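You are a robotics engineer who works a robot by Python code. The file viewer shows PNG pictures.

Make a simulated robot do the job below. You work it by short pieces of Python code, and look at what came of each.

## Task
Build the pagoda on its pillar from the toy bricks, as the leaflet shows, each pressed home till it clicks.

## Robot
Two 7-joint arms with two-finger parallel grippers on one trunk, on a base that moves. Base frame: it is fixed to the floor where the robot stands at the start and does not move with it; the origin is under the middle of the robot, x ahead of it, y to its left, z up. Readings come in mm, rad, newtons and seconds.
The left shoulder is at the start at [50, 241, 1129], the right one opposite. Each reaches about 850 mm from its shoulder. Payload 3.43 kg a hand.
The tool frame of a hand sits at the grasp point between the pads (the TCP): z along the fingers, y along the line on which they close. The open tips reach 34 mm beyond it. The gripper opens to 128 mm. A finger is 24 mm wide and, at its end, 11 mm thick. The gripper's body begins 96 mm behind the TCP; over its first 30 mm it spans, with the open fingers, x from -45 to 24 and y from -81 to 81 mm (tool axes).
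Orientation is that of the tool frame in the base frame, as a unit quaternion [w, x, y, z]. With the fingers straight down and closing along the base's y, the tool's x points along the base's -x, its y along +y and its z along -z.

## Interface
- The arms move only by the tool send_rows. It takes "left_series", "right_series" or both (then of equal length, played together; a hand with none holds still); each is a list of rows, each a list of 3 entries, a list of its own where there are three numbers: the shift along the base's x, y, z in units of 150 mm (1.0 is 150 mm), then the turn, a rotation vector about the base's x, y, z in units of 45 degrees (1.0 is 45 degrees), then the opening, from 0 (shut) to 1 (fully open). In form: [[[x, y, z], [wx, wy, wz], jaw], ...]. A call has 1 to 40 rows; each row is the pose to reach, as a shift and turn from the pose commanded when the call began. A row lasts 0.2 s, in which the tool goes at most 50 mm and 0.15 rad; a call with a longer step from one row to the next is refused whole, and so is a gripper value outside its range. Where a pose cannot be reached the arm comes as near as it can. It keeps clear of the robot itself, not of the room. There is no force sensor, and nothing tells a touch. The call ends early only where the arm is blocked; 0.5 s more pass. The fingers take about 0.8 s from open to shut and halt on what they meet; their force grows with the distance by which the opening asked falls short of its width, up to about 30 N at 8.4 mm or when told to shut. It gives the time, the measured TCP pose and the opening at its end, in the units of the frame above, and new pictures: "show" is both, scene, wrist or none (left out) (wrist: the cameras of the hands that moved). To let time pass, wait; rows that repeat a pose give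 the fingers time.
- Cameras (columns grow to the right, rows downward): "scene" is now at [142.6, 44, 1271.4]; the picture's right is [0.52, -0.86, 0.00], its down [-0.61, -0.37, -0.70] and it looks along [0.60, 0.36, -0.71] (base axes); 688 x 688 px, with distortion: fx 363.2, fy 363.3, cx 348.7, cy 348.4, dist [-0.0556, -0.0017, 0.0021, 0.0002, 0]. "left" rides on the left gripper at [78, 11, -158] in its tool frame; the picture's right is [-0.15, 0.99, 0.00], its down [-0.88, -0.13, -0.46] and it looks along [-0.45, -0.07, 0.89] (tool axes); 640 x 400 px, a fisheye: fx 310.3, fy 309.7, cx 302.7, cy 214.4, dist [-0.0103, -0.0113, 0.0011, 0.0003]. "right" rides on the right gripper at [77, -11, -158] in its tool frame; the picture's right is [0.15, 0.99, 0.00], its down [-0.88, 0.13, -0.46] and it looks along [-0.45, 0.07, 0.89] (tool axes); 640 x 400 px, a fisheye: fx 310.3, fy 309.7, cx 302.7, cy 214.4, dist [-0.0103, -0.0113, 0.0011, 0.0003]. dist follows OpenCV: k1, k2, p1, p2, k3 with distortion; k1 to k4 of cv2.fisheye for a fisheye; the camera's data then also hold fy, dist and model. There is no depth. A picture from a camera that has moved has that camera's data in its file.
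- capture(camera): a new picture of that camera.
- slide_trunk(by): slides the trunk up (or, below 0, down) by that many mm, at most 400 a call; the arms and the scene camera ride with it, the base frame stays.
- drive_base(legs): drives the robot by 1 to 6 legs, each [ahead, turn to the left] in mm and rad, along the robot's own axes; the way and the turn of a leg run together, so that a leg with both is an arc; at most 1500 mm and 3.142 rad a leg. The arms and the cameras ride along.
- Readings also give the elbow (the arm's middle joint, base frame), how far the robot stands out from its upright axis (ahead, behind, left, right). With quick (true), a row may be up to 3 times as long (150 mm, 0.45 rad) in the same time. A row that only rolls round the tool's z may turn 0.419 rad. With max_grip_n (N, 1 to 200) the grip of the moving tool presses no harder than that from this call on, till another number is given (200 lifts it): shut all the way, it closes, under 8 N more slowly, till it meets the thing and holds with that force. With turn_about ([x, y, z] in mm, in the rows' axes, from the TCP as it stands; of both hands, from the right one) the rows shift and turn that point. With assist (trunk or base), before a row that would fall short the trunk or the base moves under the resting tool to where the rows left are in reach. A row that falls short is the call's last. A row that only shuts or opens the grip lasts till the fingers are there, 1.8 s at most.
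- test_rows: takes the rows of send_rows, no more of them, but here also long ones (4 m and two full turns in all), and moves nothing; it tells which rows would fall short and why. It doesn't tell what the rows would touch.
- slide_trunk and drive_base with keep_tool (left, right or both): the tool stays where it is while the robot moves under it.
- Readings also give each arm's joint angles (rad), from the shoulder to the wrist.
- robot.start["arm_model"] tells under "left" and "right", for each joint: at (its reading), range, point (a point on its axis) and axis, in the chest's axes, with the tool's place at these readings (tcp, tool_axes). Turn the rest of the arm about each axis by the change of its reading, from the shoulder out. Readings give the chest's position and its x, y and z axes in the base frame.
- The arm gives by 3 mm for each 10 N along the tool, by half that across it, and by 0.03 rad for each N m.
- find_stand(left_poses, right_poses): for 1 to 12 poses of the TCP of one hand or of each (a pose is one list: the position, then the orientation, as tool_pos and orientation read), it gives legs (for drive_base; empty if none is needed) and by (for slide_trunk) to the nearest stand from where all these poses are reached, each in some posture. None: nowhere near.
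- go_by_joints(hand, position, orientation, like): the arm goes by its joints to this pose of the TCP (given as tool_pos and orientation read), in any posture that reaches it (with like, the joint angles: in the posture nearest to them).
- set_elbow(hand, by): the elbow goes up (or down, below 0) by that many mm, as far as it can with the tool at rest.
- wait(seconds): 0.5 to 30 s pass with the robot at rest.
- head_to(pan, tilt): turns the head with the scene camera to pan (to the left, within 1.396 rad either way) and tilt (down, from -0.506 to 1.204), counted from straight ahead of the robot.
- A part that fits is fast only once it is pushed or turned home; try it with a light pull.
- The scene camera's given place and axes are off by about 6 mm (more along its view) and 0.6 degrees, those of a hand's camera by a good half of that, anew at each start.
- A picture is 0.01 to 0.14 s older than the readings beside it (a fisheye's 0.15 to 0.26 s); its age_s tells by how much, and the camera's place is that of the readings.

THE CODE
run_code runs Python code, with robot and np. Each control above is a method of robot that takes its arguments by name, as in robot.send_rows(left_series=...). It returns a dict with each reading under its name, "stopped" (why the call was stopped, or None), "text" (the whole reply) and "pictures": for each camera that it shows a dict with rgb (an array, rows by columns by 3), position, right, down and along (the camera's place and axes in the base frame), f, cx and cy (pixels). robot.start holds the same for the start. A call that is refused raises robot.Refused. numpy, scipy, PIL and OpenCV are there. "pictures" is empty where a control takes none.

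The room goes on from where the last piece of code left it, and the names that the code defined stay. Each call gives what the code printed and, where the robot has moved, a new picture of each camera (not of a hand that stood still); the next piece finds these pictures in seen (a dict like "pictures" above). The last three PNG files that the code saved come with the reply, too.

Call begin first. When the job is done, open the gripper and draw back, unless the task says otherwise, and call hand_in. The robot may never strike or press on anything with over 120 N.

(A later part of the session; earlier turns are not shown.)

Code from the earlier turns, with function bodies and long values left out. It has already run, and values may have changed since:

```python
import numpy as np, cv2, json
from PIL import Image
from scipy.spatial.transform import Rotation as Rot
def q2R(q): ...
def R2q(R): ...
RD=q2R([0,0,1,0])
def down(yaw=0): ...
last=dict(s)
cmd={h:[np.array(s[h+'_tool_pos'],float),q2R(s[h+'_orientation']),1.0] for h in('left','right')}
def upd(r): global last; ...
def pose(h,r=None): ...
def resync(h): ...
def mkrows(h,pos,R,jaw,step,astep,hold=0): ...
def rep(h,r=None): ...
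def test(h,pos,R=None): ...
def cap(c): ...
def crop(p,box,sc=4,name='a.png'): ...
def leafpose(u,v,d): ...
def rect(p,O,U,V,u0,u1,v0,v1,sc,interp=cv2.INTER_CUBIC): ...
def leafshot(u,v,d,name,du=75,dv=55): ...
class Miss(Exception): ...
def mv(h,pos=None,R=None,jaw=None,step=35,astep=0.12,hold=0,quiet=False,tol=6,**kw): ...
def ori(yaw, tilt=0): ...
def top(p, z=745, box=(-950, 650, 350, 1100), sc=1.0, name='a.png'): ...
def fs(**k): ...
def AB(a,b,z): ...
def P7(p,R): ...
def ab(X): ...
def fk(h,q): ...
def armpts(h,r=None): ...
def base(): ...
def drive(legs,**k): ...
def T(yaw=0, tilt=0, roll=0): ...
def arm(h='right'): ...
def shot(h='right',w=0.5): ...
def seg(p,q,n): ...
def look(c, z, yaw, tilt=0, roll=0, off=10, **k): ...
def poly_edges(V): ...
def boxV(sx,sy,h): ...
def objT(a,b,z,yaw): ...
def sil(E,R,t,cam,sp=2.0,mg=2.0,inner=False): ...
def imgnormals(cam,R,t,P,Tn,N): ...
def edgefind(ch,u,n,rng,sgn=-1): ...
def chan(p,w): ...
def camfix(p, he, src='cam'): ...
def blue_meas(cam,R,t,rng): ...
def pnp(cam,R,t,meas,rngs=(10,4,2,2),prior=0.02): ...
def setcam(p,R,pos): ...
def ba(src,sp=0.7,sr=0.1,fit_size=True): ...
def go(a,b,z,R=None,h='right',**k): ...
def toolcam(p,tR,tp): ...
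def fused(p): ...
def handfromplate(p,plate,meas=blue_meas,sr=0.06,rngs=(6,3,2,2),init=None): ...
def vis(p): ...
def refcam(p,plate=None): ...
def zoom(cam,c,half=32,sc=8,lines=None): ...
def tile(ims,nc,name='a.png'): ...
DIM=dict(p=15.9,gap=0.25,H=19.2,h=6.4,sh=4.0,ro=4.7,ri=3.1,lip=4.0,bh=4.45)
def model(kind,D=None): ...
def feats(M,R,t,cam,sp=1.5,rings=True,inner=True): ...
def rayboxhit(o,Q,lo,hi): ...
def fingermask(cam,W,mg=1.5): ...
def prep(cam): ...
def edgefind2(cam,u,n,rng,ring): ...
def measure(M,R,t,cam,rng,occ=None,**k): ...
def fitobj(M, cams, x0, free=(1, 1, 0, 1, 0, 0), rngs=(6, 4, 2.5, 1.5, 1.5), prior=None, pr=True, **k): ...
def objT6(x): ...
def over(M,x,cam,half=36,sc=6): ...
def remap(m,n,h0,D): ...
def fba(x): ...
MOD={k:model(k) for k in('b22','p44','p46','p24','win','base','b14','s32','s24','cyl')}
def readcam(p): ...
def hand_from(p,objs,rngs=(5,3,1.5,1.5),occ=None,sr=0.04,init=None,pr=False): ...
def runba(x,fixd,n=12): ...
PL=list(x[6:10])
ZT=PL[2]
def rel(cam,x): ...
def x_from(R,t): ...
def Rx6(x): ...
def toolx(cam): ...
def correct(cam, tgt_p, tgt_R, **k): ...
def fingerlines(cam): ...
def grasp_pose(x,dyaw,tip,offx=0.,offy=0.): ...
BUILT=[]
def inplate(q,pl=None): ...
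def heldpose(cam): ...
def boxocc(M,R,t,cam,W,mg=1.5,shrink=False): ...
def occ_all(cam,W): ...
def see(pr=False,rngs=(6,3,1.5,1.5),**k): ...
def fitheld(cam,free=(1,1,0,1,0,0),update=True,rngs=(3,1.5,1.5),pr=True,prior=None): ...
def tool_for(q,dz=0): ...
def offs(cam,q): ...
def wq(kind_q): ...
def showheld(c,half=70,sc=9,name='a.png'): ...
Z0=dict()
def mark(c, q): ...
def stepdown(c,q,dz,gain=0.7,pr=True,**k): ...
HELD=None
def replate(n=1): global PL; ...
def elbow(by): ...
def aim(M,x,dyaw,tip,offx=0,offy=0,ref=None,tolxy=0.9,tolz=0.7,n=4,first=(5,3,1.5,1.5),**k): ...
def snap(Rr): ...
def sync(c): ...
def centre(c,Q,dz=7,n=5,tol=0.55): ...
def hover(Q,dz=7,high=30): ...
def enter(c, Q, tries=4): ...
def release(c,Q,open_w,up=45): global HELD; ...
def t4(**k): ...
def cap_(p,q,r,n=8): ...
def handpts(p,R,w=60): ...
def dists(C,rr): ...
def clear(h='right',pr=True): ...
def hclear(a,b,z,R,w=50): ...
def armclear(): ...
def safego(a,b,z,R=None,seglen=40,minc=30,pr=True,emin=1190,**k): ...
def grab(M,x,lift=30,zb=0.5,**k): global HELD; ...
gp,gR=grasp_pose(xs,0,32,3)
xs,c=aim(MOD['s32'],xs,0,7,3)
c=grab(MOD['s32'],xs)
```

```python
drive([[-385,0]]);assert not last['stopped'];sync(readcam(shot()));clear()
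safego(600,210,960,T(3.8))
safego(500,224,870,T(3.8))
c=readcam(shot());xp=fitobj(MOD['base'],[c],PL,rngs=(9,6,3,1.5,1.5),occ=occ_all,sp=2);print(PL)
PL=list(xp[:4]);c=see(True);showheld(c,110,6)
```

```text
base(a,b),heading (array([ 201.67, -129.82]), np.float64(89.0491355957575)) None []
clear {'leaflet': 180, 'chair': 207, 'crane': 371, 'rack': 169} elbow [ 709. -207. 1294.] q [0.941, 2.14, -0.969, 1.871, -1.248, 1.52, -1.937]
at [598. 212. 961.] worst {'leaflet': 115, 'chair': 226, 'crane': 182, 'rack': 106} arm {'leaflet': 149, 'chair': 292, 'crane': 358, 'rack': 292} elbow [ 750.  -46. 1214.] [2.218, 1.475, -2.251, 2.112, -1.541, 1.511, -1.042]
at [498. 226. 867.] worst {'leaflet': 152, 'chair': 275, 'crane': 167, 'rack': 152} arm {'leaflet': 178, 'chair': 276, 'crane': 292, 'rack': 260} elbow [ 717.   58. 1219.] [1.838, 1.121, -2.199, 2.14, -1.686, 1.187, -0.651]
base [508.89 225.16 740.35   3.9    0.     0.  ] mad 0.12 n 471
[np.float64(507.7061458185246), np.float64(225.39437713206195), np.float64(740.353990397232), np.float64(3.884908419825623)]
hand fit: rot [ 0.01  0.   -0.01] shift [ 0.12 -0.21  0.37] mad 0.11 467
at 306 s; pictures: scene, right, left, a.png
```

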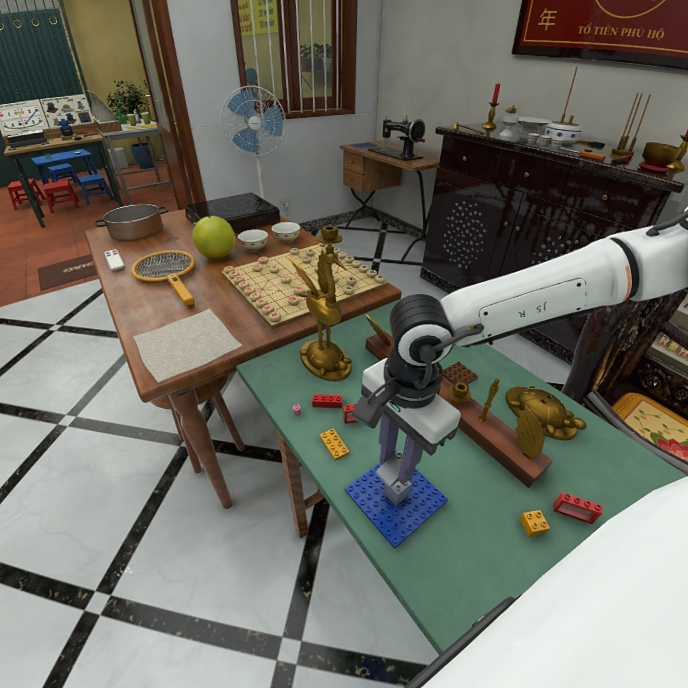

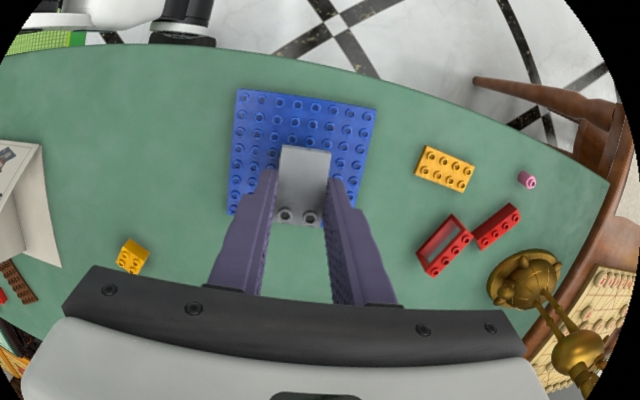

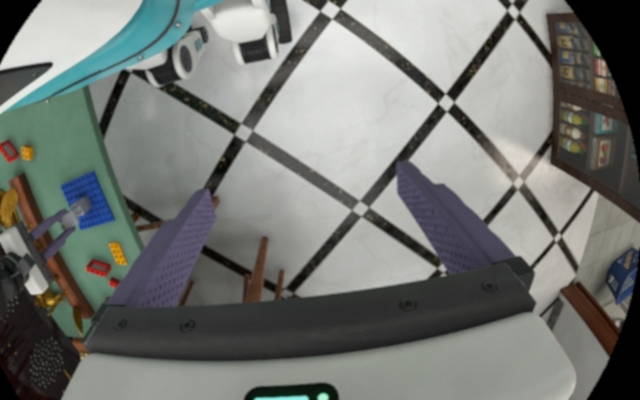

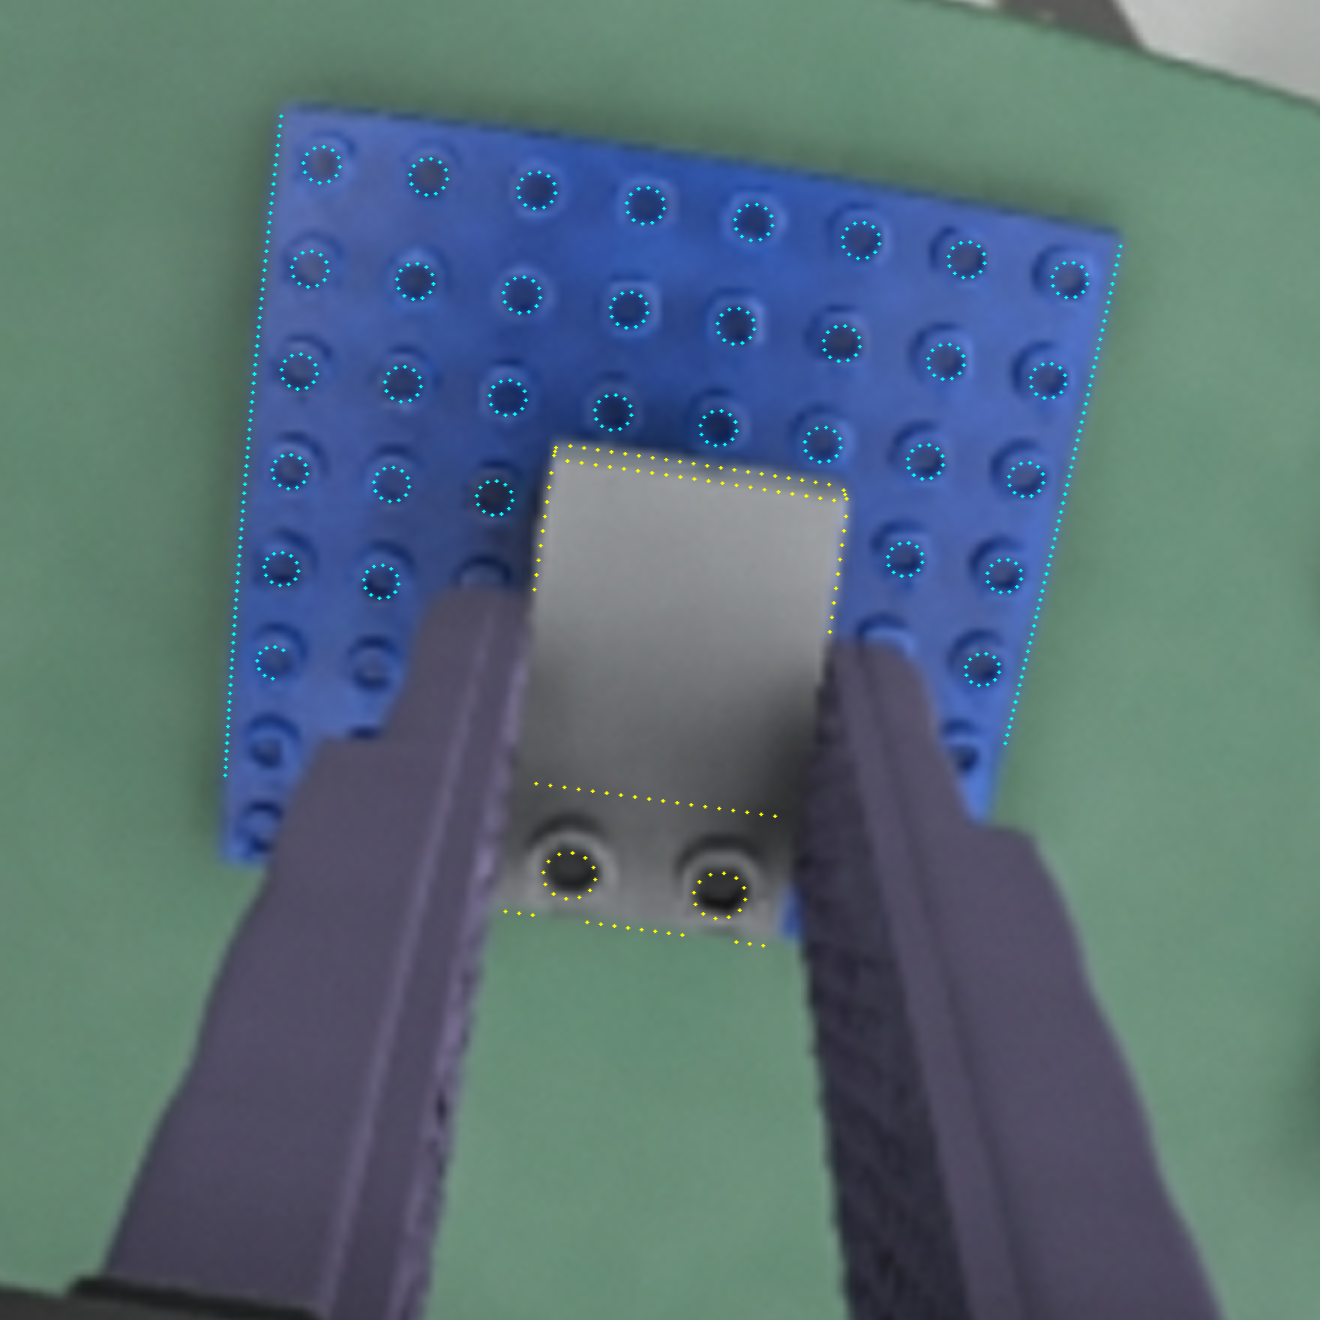

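```python
def hover(Q,dz=7,high=30,side=(0,0)):
    Qs=[Q[0]+side[0],Q[1]+side[1],Q[2],Q[3]]
    tp,tR=tool_for(Qs,high);a_,b_,z_=ab(tp);safego(a_,b_,z_,tR,pr=False)
    c=replate();sync(c);print('plate',np.round(PL,2),'mad %.2f'%c['mad'],c['n']);fitheld(c,(1,1,0,0,0,0))
    print(offs(c,Q));correct(c,*tool_for(Qs,dz+(5 if not any(side) else 2)),quiet=True,step=10,tol=9);c=see();print(offs(c,Q))
    c=centre(c,Q,dz);return c
def enter(c,Q,tries=4,zin=3.95):
    for k in range(tries):
        c=stepdown(c,Q,5.3);c=stepdown(c,Q,3.5);o=offs(c,Q)
        c=stepdown(c,Q,2.0,gain=0.7 if o[2]>zin else 0.3);o=offs(c,Q)
        if o[2]<zin and np.hypot(o[0],o[1])<0.8: return c,True
        c=stepdown(c,Q,1.0,gain=0.7);o=offs(c,Q)
        if o[2]<zin+0.5 and np.hypot(o[0],o[1])<0.5: return c,True
        c=stepdown(c,Q,7,gain=0.7);c=centre(c,Q)
    return c,False
sync(c);Q=[-40,0,6.4,0]
c=hover(Q,high=55,side=(-4,0));c,ok=enter(c,Q);print(ok);showheld(c,90,7)
```

```text
base [507.44 224.61 740.35   3.99   0.     0.  ] mad 0.11 n 412
plate [507.44 224.61 740.35   3.99] mad 0.11 414
  in hand [ 3.81  0.31 39.8 ] turn vs before [-0. -0.  0.]
[-3.45 -0.56 55.44 -0.04 -0.01 -0.36]
[-3.74  1.14  9.21  0.22  0.14  0.13]
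 centre [-0.1   0.41  7.87 -0.04 -0.2   0.12]
aim 5.3 offs [-0.36  0.73  5.1  -0.08 -0.13  0.01] lag -0.2 plate-vs-reading [ 1.14 -0.29 -0.37] w 30.6 mad 0.13
aim 3.5 offs [-0.22  0.67  4.28 -0.15 -0.16  0.01] lag 0.8 plate-vs-reading [ 1.41  1.15 -0.18] w 30.6 mad 0.11
aim 2.0 offs [-0.23  0.68  4.3  -0.02 -0.27  0.05] lag 2.3 plate-vs-reading [1.46 1.23 0.62] w 30.6 mad 0.11
aim 1.0 offs [-0.23  0.66  4.28 -0.04 -0.3   0.06] lag 3.3 plate-vs-reading [1.38 1.26 0.58] w 30.6 mad 0.12
aim 7.0 offs [-0.17  0.16  6.83 -0.01 -0.2  -0.11] lag -0.2 plate-vs-reading [ 1.79 -2.04  0.18] w 30.6 mad 0.11
 centre [-0.21  0.08  6.86 -0.01 -0.2  -0.11]
aim 5.3 offs [-0.08 -0.06  5.38 -0.08 -0.24 -0.08] lag 0.1 plate-vs-reading [ 3.11 -1.31  0.36] w 30.6 mad 0.13
aim 3.5 offs [-0.09 -0.01  3.56 -0.11 -0.25 -0.11] lag 0.1 plate-vs-reading [ 2.39 -0.82 -0.52] w 30.6 mad 0.12
aim 2.0 offs [-0.09 -0.02  3.41 -0.04 -0.26 -0.12] lag 1.4 plate-vs-reading [ 2.41 -0.75 -0.6 ] w 30.6 mad 0.11
True
at 319 s; pictures: scene, right, a.png
```

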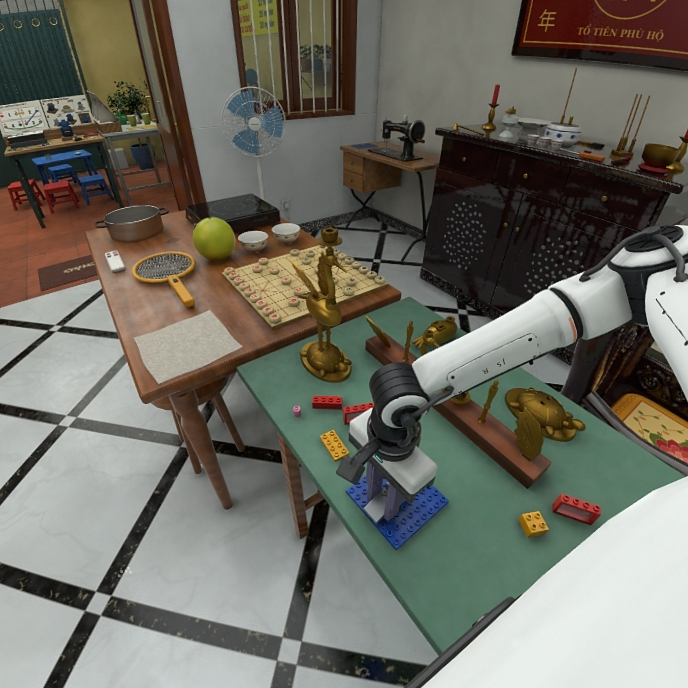

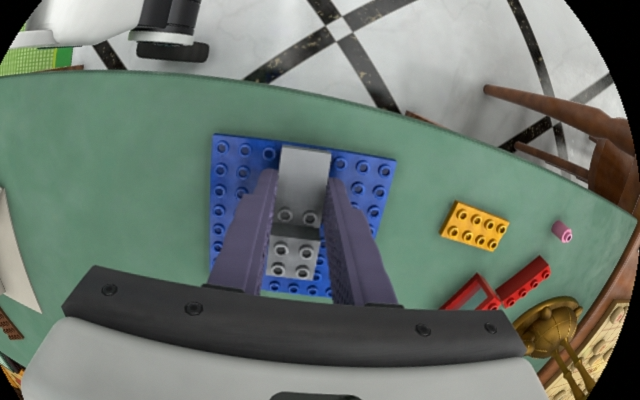

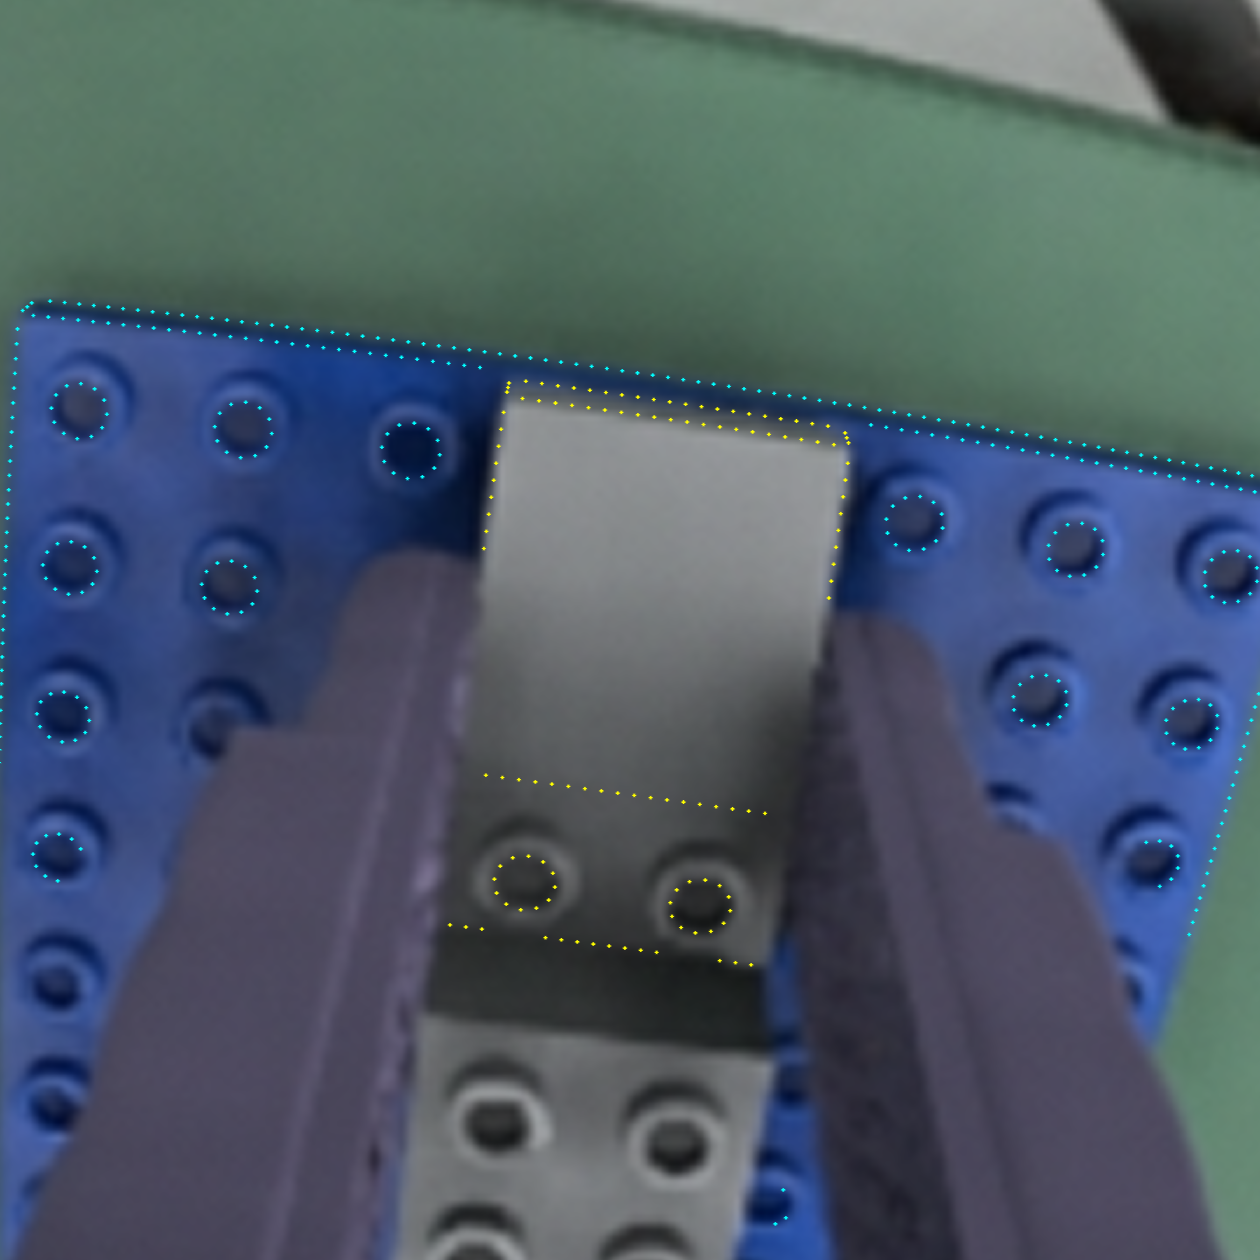

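```python
def press(c,Q,maxlag=16,step=2.5,minlag=9,start=None):
    o=offs(c,Q);z0=o[2];dz=(cmd['right'][0][2]-Z0['off']) if start is None else start;hist=[]
    while True:
        dz-=step;c=stepdown(c,Q,dz,gain=0);o=offs(c,Q);hist.append(o[2]);lag=o[2]-dz
        if len(hist)>=3 and hist[-3]-hist[-1]<0.15 and z0-o[2]>2.6 and lag>minlag: print('home; travel %.2f'%(z0-o[2]));return c,True
        if lag>maxlag or o[2]<-1.5: print('limit; travel %.2f'%(z0-o[2]));return c,False
c,ok=press(c,Q);fitheld(c,(1,1,1,1,1,1),False);showheld(c,90,7)
```

```text
aim -0.5 offs [-0.12 -0.03  3.13  0.   -0.27 -0.1 ] lag 3.6 plate-vs-reading [ 2.56 -1.18  0.54] w 30.6 mad 0.11
aim -3.0 offs [-0.13 -0.01  2.91 -0.06 -0.34 -0.1 ] lag 5.9 plate-vs-reading [ 2.58 -1.27  0.54] w 30.6 mad 0.11
aim -5.5 offs [-0.08 -0.02  0.08 -0.02 -0.26 -0.1 ] lag 5.6 plate-vs-reading [ 1.45 -1.78 -0.26] w 30.6 mad 0.13
aim -8.0 offs [-0.1   0.    0.05  0.11 -0.24 -0.11] lag 8.1 plate-vs-reading [ 1.39 -1.19 -0.05] w 30.6 mad 0.13
aim -10.5 offs [-0.1  -0.    0.05  0.11 -0.24 -0.1 ] lag 10.5 plate-vs-reading [ 1.32 -1.15 -0.09] w 30.6 mad 0.14
home; travel 3.36
  in hand [ 3.42  0.51 40.15] turn vs before [-0.66 -0.46 -0.49]
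at 324 s; pictures: scene, right, a.png
```

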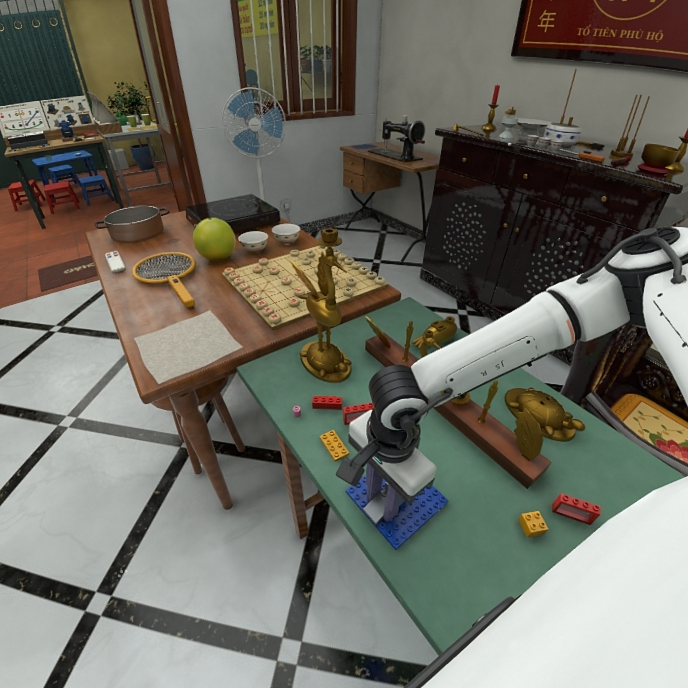

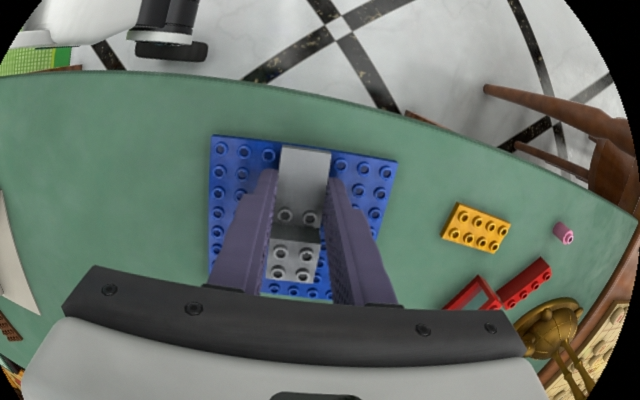

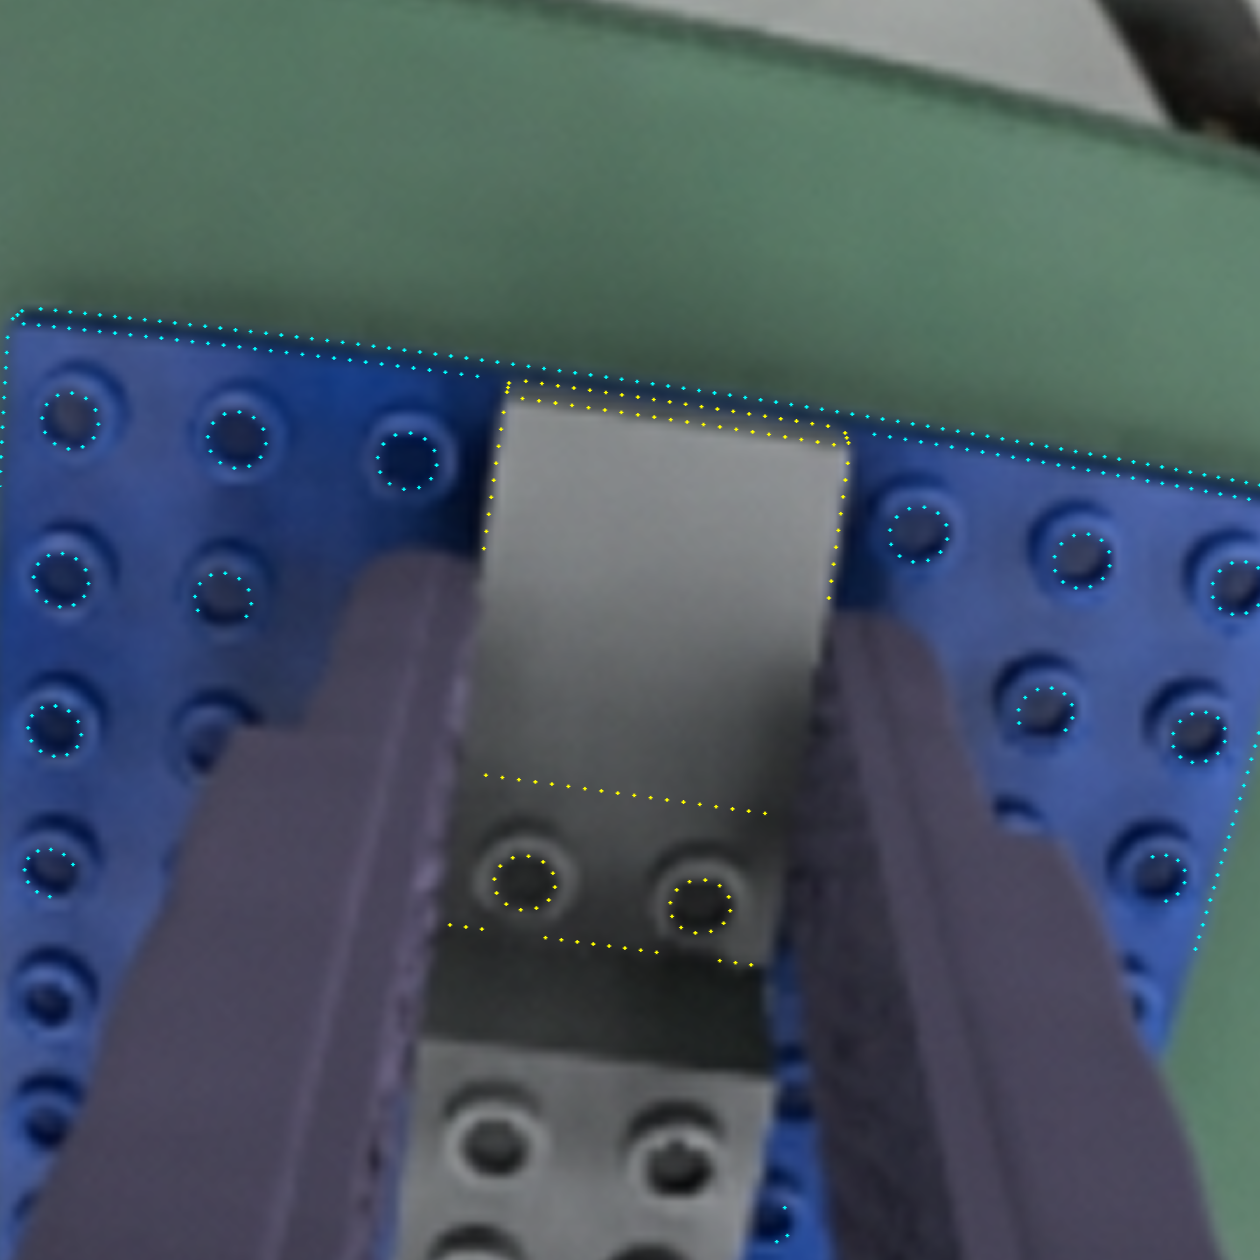

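```python
c=release(c,Q,46,up=60)
x=fitobj(MOD['s32'],[c],inplate(Q),free=(1,1,1,1,0,0),rngs=(2,1.5));print(x-inplate(Q))
safego(460,290,900,T(0))
drive([[90,0]]);sync(readcam(shot()));clear()
safego(450,420,900,T(0),jaw=36/128)
safego(456,478,850,T(0))
c=readcam(shot());xk=fitobj(MOD['cyl'],[c],[457,483,ZT,0],free=(1,1,0,0,0,0),rngs=(9,6,4,2.5,1.5,1.5))
Image.fromarray(over(MOD['cyl'],xk,c,40,12)).save('a.png');K2=c
```

```text
aim -0.8 offs [-0.08 -0.02  0.04  0.05 -0.2  -0.1 ] lag 0.8 plate-vs-reading [ 2.9  -0.05  0.08] w 30.6 mad 0.13
base [509.93 225.   740.35   4.07   0.     0.  ] mad 0.13 n 502
s32 [469.58 222.02 748.02   4.07   0.     0.  ] mad 0.15 n 137
[-0.45 -0.14  1.27  0.    0.    0.  ]
at [458. 289. 900.] worst {'leaflet': 187, 'chair': 280, 'crane': 140, 'rack': 236} arm {'leaflet': 202, 'chair': 295, 'crane': 252, 'rack': 285} elbow [ 683.  109. 1222.] [1.73, 0.934, -1.974, 1.939, -1.585, 1.281, -0.599]
base(a,b),heading (array([199.45, -44.23]), np.float64(89.10643137527057)) None []
clear {'leaflet': 246, 'chair': 289, 'crane': 85, 'rack': 246} elbow [ 685.  200. 1222.] q [1.73, 0.935, -1.974, 1.939, -1.585, 1.281, -0.6]
at [450. 420. 901.] worst {'leaflet': 250, 'chair': 300, 'crane': 74, 'rack': 242} arm {'leaflet': 253, 'chair': 312, 'crane': 146, 'rack': 269} elbow [ 663.  225. 1220.] [1.7, 0.829, -1.941, 1.768, -1.539, 1.288, -0.67]
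at [456. 479. 850.] worst {'leaflet': 255, 'chair': 325, 'crane': 56, 'rack': 202} arm {'leaflet': 266, 'chair': 382, 'crane': 98, 'rack': 285} elbow [ 604.  268. 1244.] [1.777, 0.574, -2.297, 1.431, -1.272, 1.004, -0.881]
cyl [456.13 484.34 740.35   0.     0.     0.  ] mad 0.17 n 80
at 338 s; pictures: scene, right, left, a.png
```

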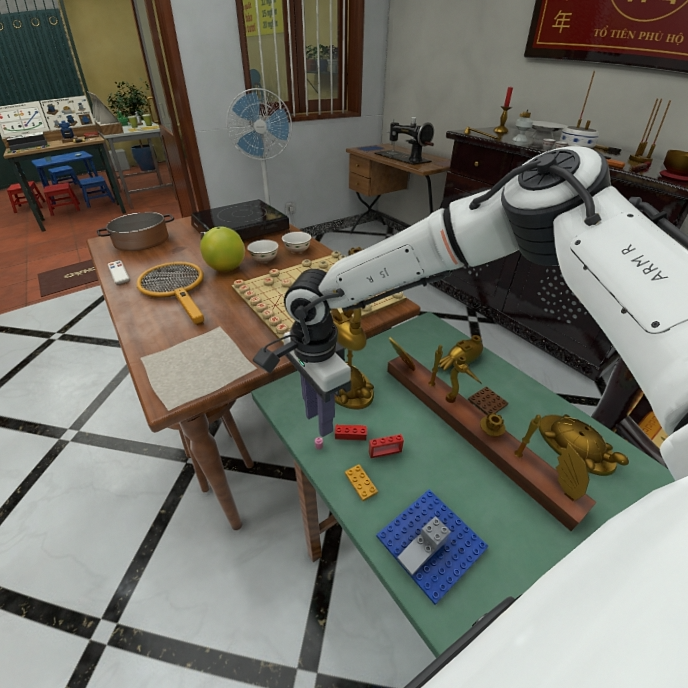

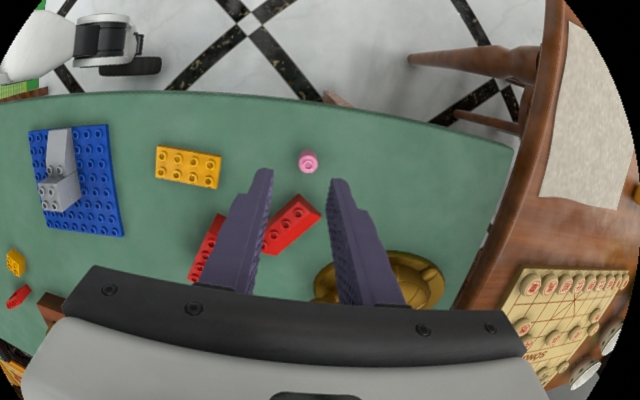

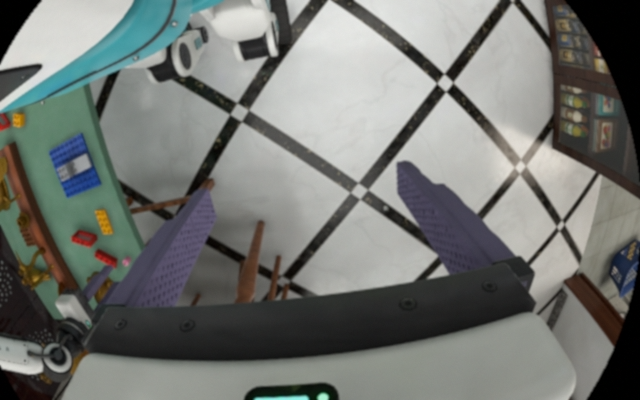

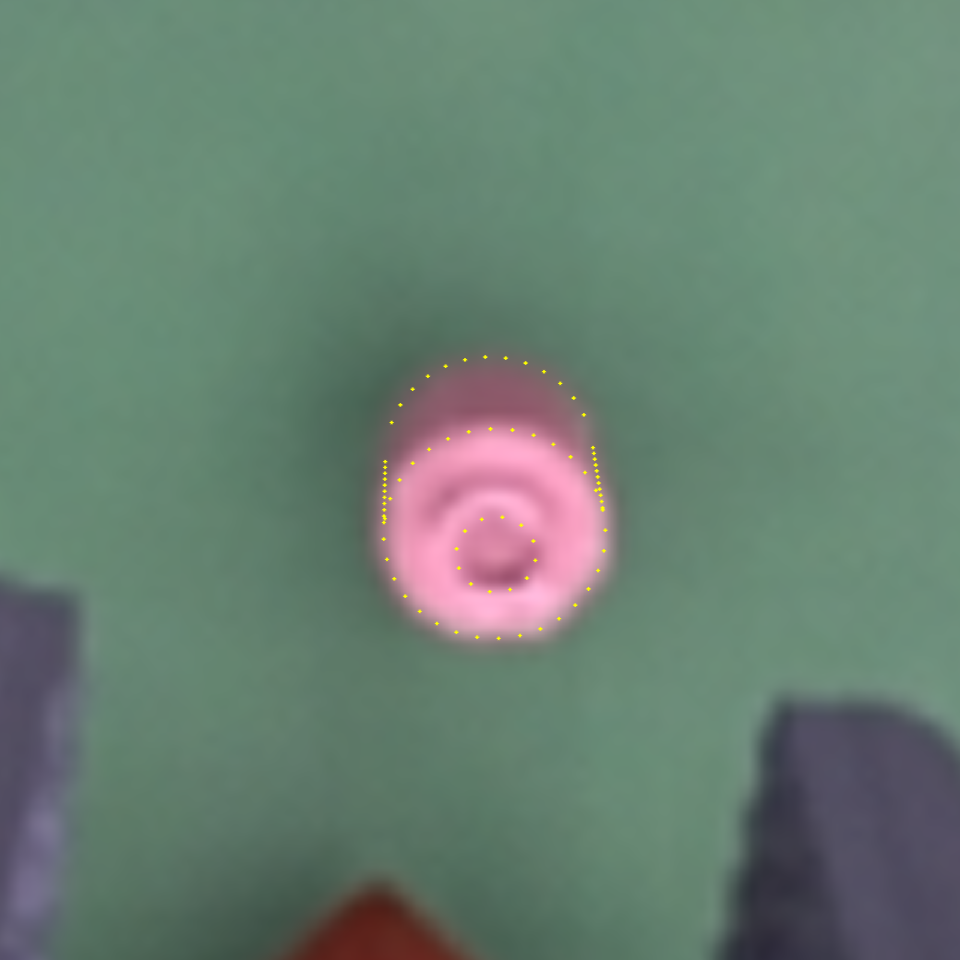

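```python
sync(c);gp,gR=grasp_pose(xk,0,30);safego(*ab(gp),gR,seglen=30)
xk,c=aim(MOD['cyl'],xk,0,28,tolxy=1.5,tolz=3)
xk,c=aim(MOD['cyl'],xk,0,7);clear()
c=grab(MOD['cyl'],xk)
```

```text
at [457. 486. 803.] worst {'leaflet': 263, 'chair': 376, 'crane': 50, 'rack': 184} arm {'leaflet': 264, 'chair': 377, 'crane': 81, 'rack': 254} elbow [ 598.  275. 1200.] [1.616, 0.559, -2.206, 1.321, -1.358, 0.993, -0.901]
 obj [456.18 484.93 740.35   0.  ] to go [-0.51 -0.61 -1.48] [ 0.07  0.04 -0.04]
 obj [455.99 484.89 740.35   0.  ] to go [ -0.69  -0.67 -22.58] [ 0.07  0.04 -0.03]
 obj [455.45 484.52 740.35   0.  ] to go [0.   1.72 0.14] [ 0.08  0.1  -0.04]
 obj [456.11 484.83 740.35   0.  ] to go [-0.35 -0.19  1.1 ] [0.03 0.08 0.01]
 obj [456.87 484.96 740.35   0.  ] to go [ 0.01 -0.18 -0.57] [0.08 0.07 0.03]
clear {'leaflet': 263, 'chair': 380, 'crane': 49, 'rack': 179} elbow [ 593.  278. 1186.] q [1.567, 0.541, -2.206, 1.283, -1.37, 0.962, -0.906]
width 14.2
cyl [456.14 485.41 740.35   0.     0.     0.  ] mad 0.10 n 29
  rel [ 0.38  0.19 40.78]
width 14.2
  in hand [-1.22  0.54 44.95] turn vs before [-0.22  0.58  0.  ]
  in hand [ 0.47  0.19 40.29] turn vs before [0. 0. 0.]
at 347 s; pictures: scene, right, a.png
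```

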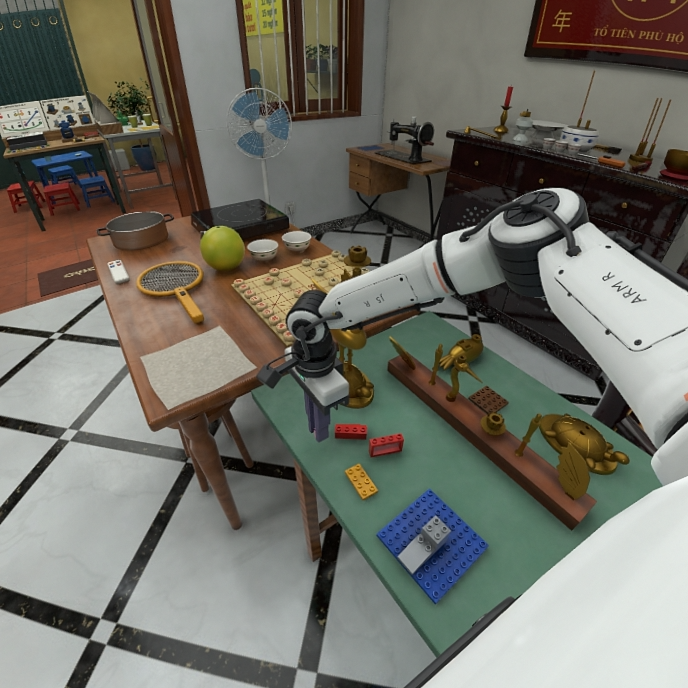

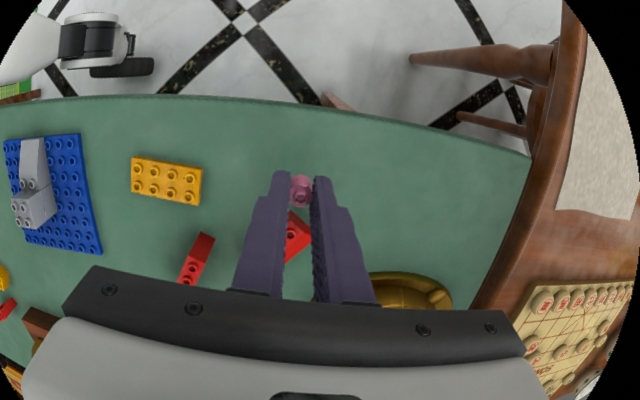

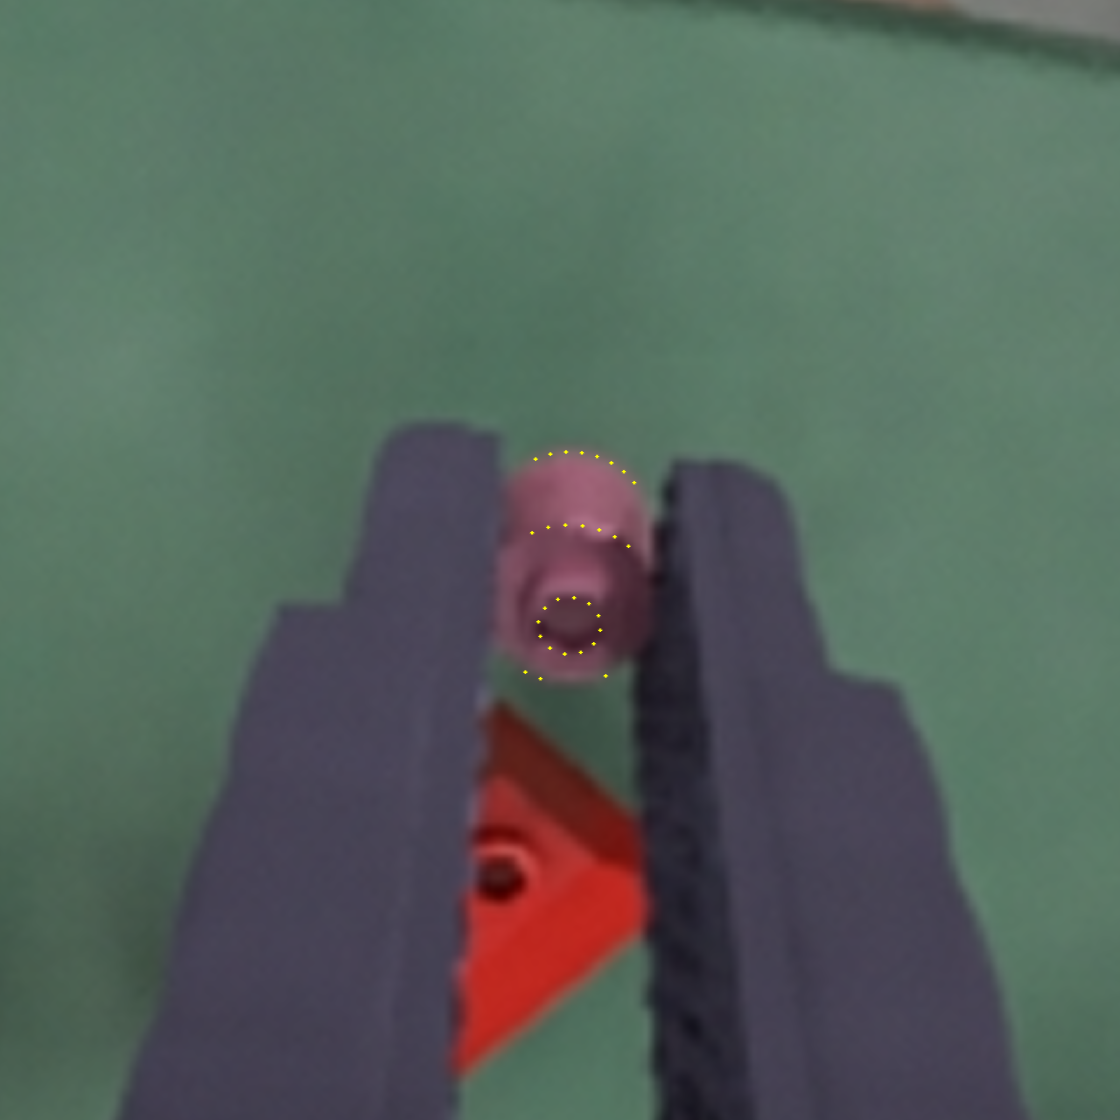

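```python
safego(450,400,880,T(4))
safego(460,340,900,T(4))
drive([[-130,0]]);sync(readcam(shot()));clear()
Q=[-40,-56,6.4,4-4]
print(x_from(tool_for(Q)[1]*RD.inv(),tool_for(Q)[0]))
c=hover(Q,high=60);c,ok=enter(c,Q);print(ok);showheld(c,90,7)
```

```text
at [450. 399. 878.] worst {'leaflet': 258, 'chair': 326, 'crane': 65, 'rack': 199} arm {'leaflet': 258, 'chair': 326, 'crane': 156, 'rack': 297} elbow [ 658.  226. 1247.] [1.838, 0.798, -2.196, 1.838, -1.492, 1.112, -0.688]
at [461. 339. 898.] worst {'leaflet': 247, 'chair': 289, 'crane': 97, 'rack': 251} arm {'leaflet': 247, 'chair': 289, 'crane': 203, 'rack': 289} elbow [ 694.  185. 1247.] [1.888, 0.974, -2.18, 2.094, -1.585, 1.187, -0.585]
base(a,b),heading (array([ 203.23, -171.13]), np.float64(88.81995247770517)) None []
clear {'leaflet': 193, 'chair': 310, 'crane': 205, 'rack': 258} elbow [ 690.   54. 1246.] q [1.888, 0.972, -2.178, 2.091, -1.581, 1.189, -0.586]
[474.49 166.15 787.04   4.07   0.     0.  ]
base [509.1  224.71 740.35   4.08   0.     0.  ] mad 0.13 n 455
plate [509.1  224.71 740.35   4.08] mad 0.12 442
  in hand [ 0.57  0.26 40.29] turn vs before [-0. -0. -0.]
[-0.83  1.88 59.99 -0.08  0.02  0.11]
[ 0.54 -0.58 13.78 -0.13  0.    0.12]
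 centre [-0.4   0.13  6.56 -0.1  -0.   -0.38]
 centre [ 0.57  0.4   6.83 -0.09 -0.01  0.09]
 centre [0.55 0.73 6.16 0.53 0.05 0.19]
 centre [-0.31 -0.57  7.25 -0.08  0.12 -0.22]
 centre [-0.19 -0.59  7.2  -0.08  0.11 -0.21]
aim 5.3 offs [ 0.35  0.11  5.2  -0.1   0.07 -0.23] lag -0.1 plate-vs-reading [ 0.45 -0.33 -0.25] w 14.2 mad 0.11
aim 3.5 offs [-0.29 -0.22  3.86 -0.01  0.08 -0.28] lag 0.4 plate-vs-reading [-0.07 -1.31 -0.23] w 14.2 mad 0.12
aim 2.0 offs [-0.32 -0.26  3.27 -0.06  0.05 -0.31] lag 1.3 plate-vs-reading [ 0.8  -0.54  0.46] w 14.2 mad 0.11
True
at 365 s; pictures: scene, right, left, a.png
```

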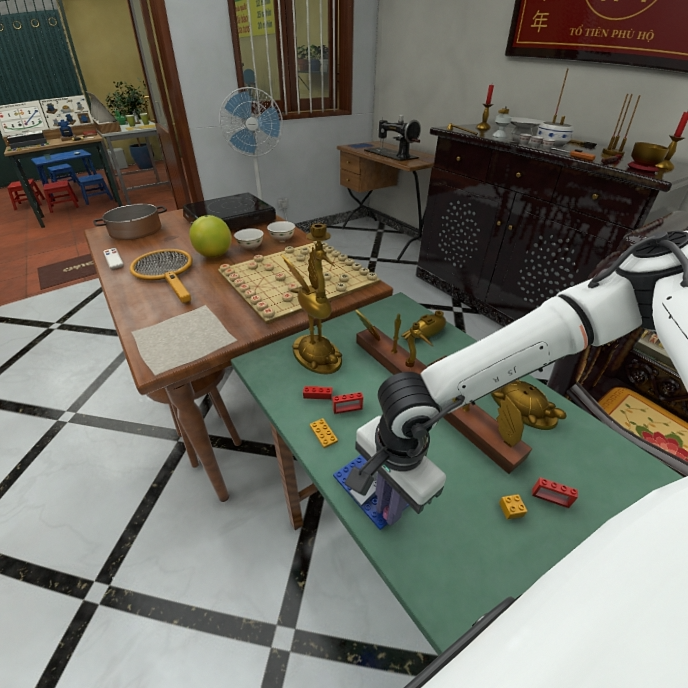

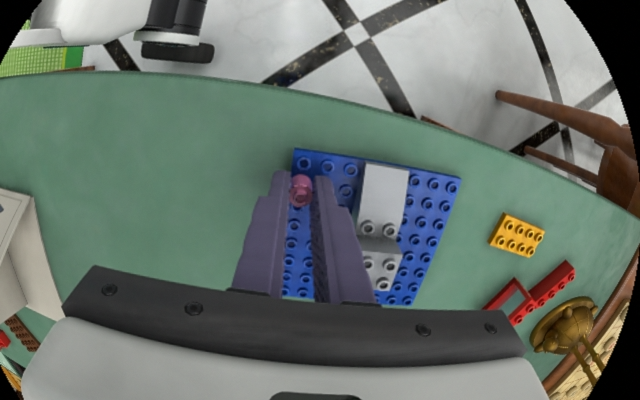

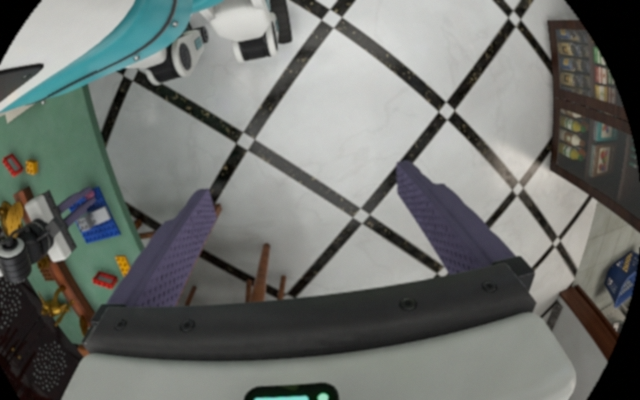

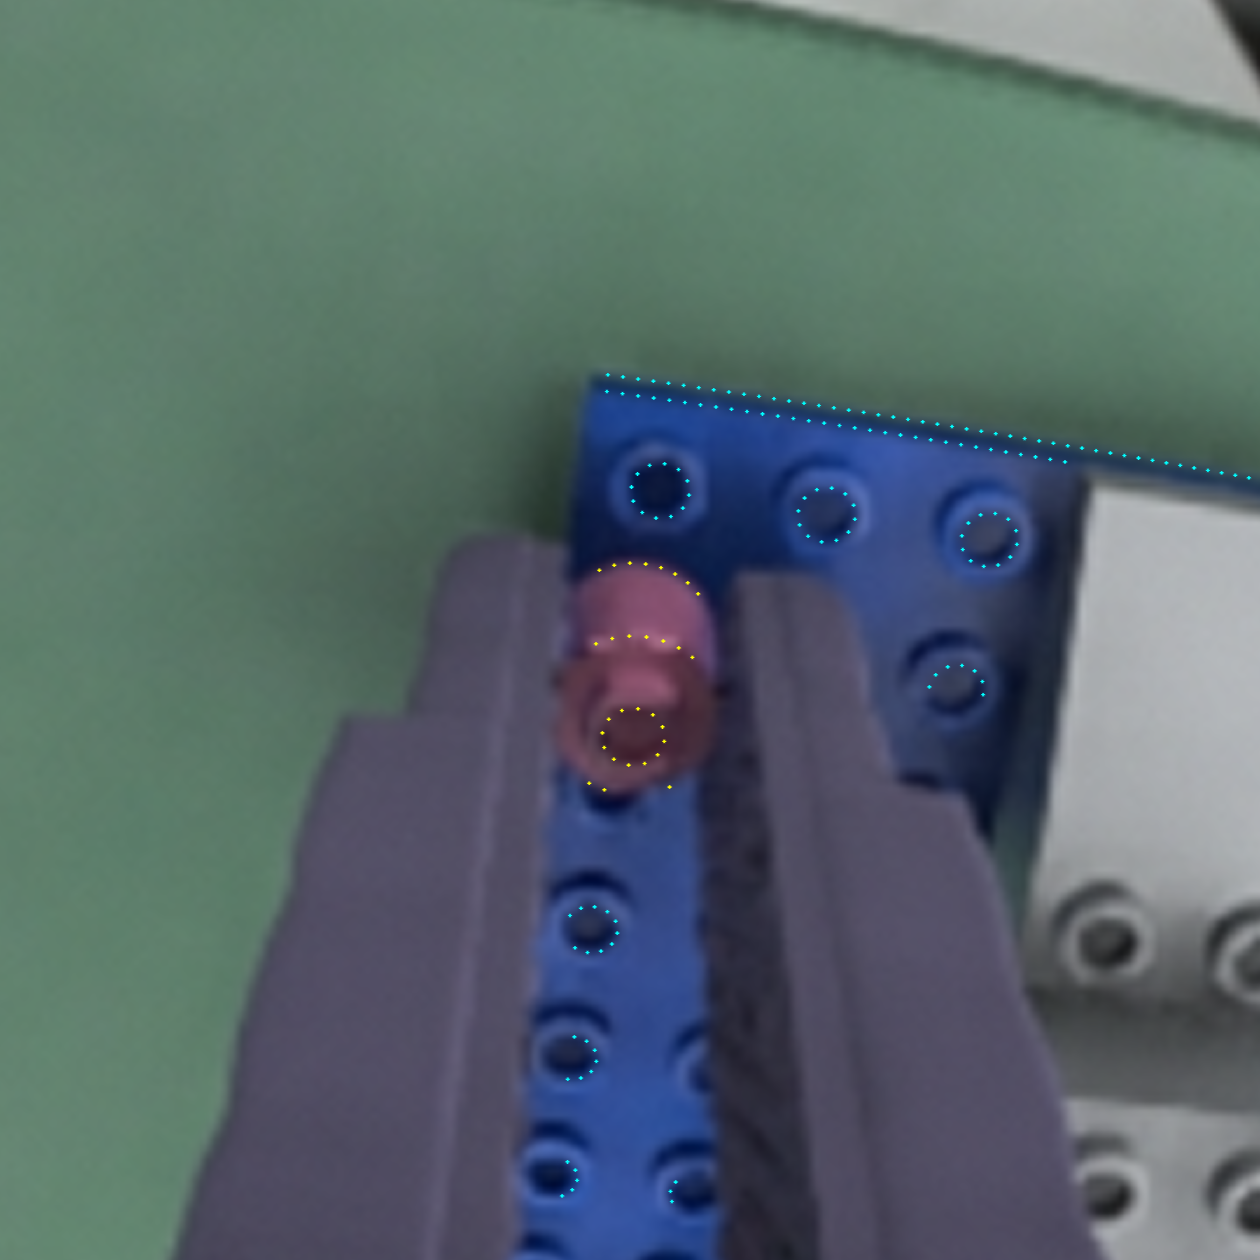

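```python
c,ok=press(c,Q,maxlag=10,step=1.8,minlag=6);showheld(c,60,9,'b.png')
if ok:
    c=release(c,Q,28,up=70)
    cs=[c];safego(500,190,860,T(70,25));cs.append(see(True))
    safego(480,215,860,T(4,30));cs.append(see(True))
    def occ_but(i):
        def f(cam,W):
            m=np.zeros(len(W),bool)
            for j,(M,q) in enumerate(BUILT):
                if j!=i: m|=boxocc(M,*Rx6(inplate(q)),cam,W,mg=0.1)
            return m
        return f
    for i in (1,2,3):
        M,q=BUILT[i];x=fitobj(M,cs,inplate(q),free=(1,1,1,0,0,0),rngs=(2,1.5),occ=occ_but(i),pr=False);print(M['kind'],(x-inplate(q))[:3])
    tile([zoom(k,AB(*PL[:3]),95,4) for k in cs[1:]],2)
```

```text
aim 0.2 offs [-0.32 -0.24  1.46 -0.08  0.05 -0.3 ] lag 1.3 plate-vs-reading [ 0.76 -0.33 -0.84] w 14.2 mad 0.11
aim -1.6 offs [-0.29 -0.22  0.76 -0.05  0.09 -0.28] lag 2.4 plate-vs-reading [ 0.86 -0.82 -0.54] w 14.2 mad 0.11
aim -3.4 offs [-0.25 -0.16  0.58  0.02  0.21 -0.26] lag 4.0 plate-vs-reading [ 0.22 -0.43  0.31] w 14.2 mad 0.11
aim -5.2 offs [-0.28 -0.14  0.68 -0.05 -0.06 -0.29] lag 5.9 plate-vs-reading [ 0.49 -0.91 -0.42] w 14.2 mad 0.11
aim -7.0 offs [-0.3  -0.13  0.66 -0.05 -0.07 -0.28] lag 7.7 plate-vs-reading [ 0.51 -0.91 -0.43] w 14.2 mad 0.12
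home; travel 2.61
aim -0.1 offs [-0.31 -0.14  0.77 -0.09  0.03 -0.28] lag 0.9 plate-vs-reading [ 1.18 -0.25 -0.34] w 14.2 mad 0.12
base [509.91 223.09 740.35   4.2    0.     0.  ] mad 0.12 n 509
at [499. 193. 860.] worst {'leaflet': 142, 'chair': 281, 'crane': 257, 'rack': 189} arm {'leaflet': 142, 'chair': 281, 'crane': 385, 'rack': 284} elbow [ 724.    5. 1193.] [1.651, 1.178, -2.197, 2.414, -2.445, 1.257, -1.347]
hand fit: rot [-0.    0.01  0.07] shift [-0.45 -0.34  0.53] mad 0.13 628
at [479. 218. 860.] worst {'leaflet': 155, 'chair': 284, 'crane': 231, 'rack': 207} arm {'leaflet': 186, 'chair': 330, 'crane': 299, 'rack': 248} elbow [ 630.  120. 1166.] [1.477, 0.696, -1.902, 1.979, -1.96, 1.745, -0.314]
hand fit: rot [ 0.    0.02 -0.  ] shift [ 0.7  -1.59  0.39] mad 0.15 737
b22 [ 0.08  0.25 -0.25]
s32 [-0.02  0.06  0.04]
cyl [-0.02  0.1  -0.14]
at 383 s; pictures: scene, right, b.png, a.png
```

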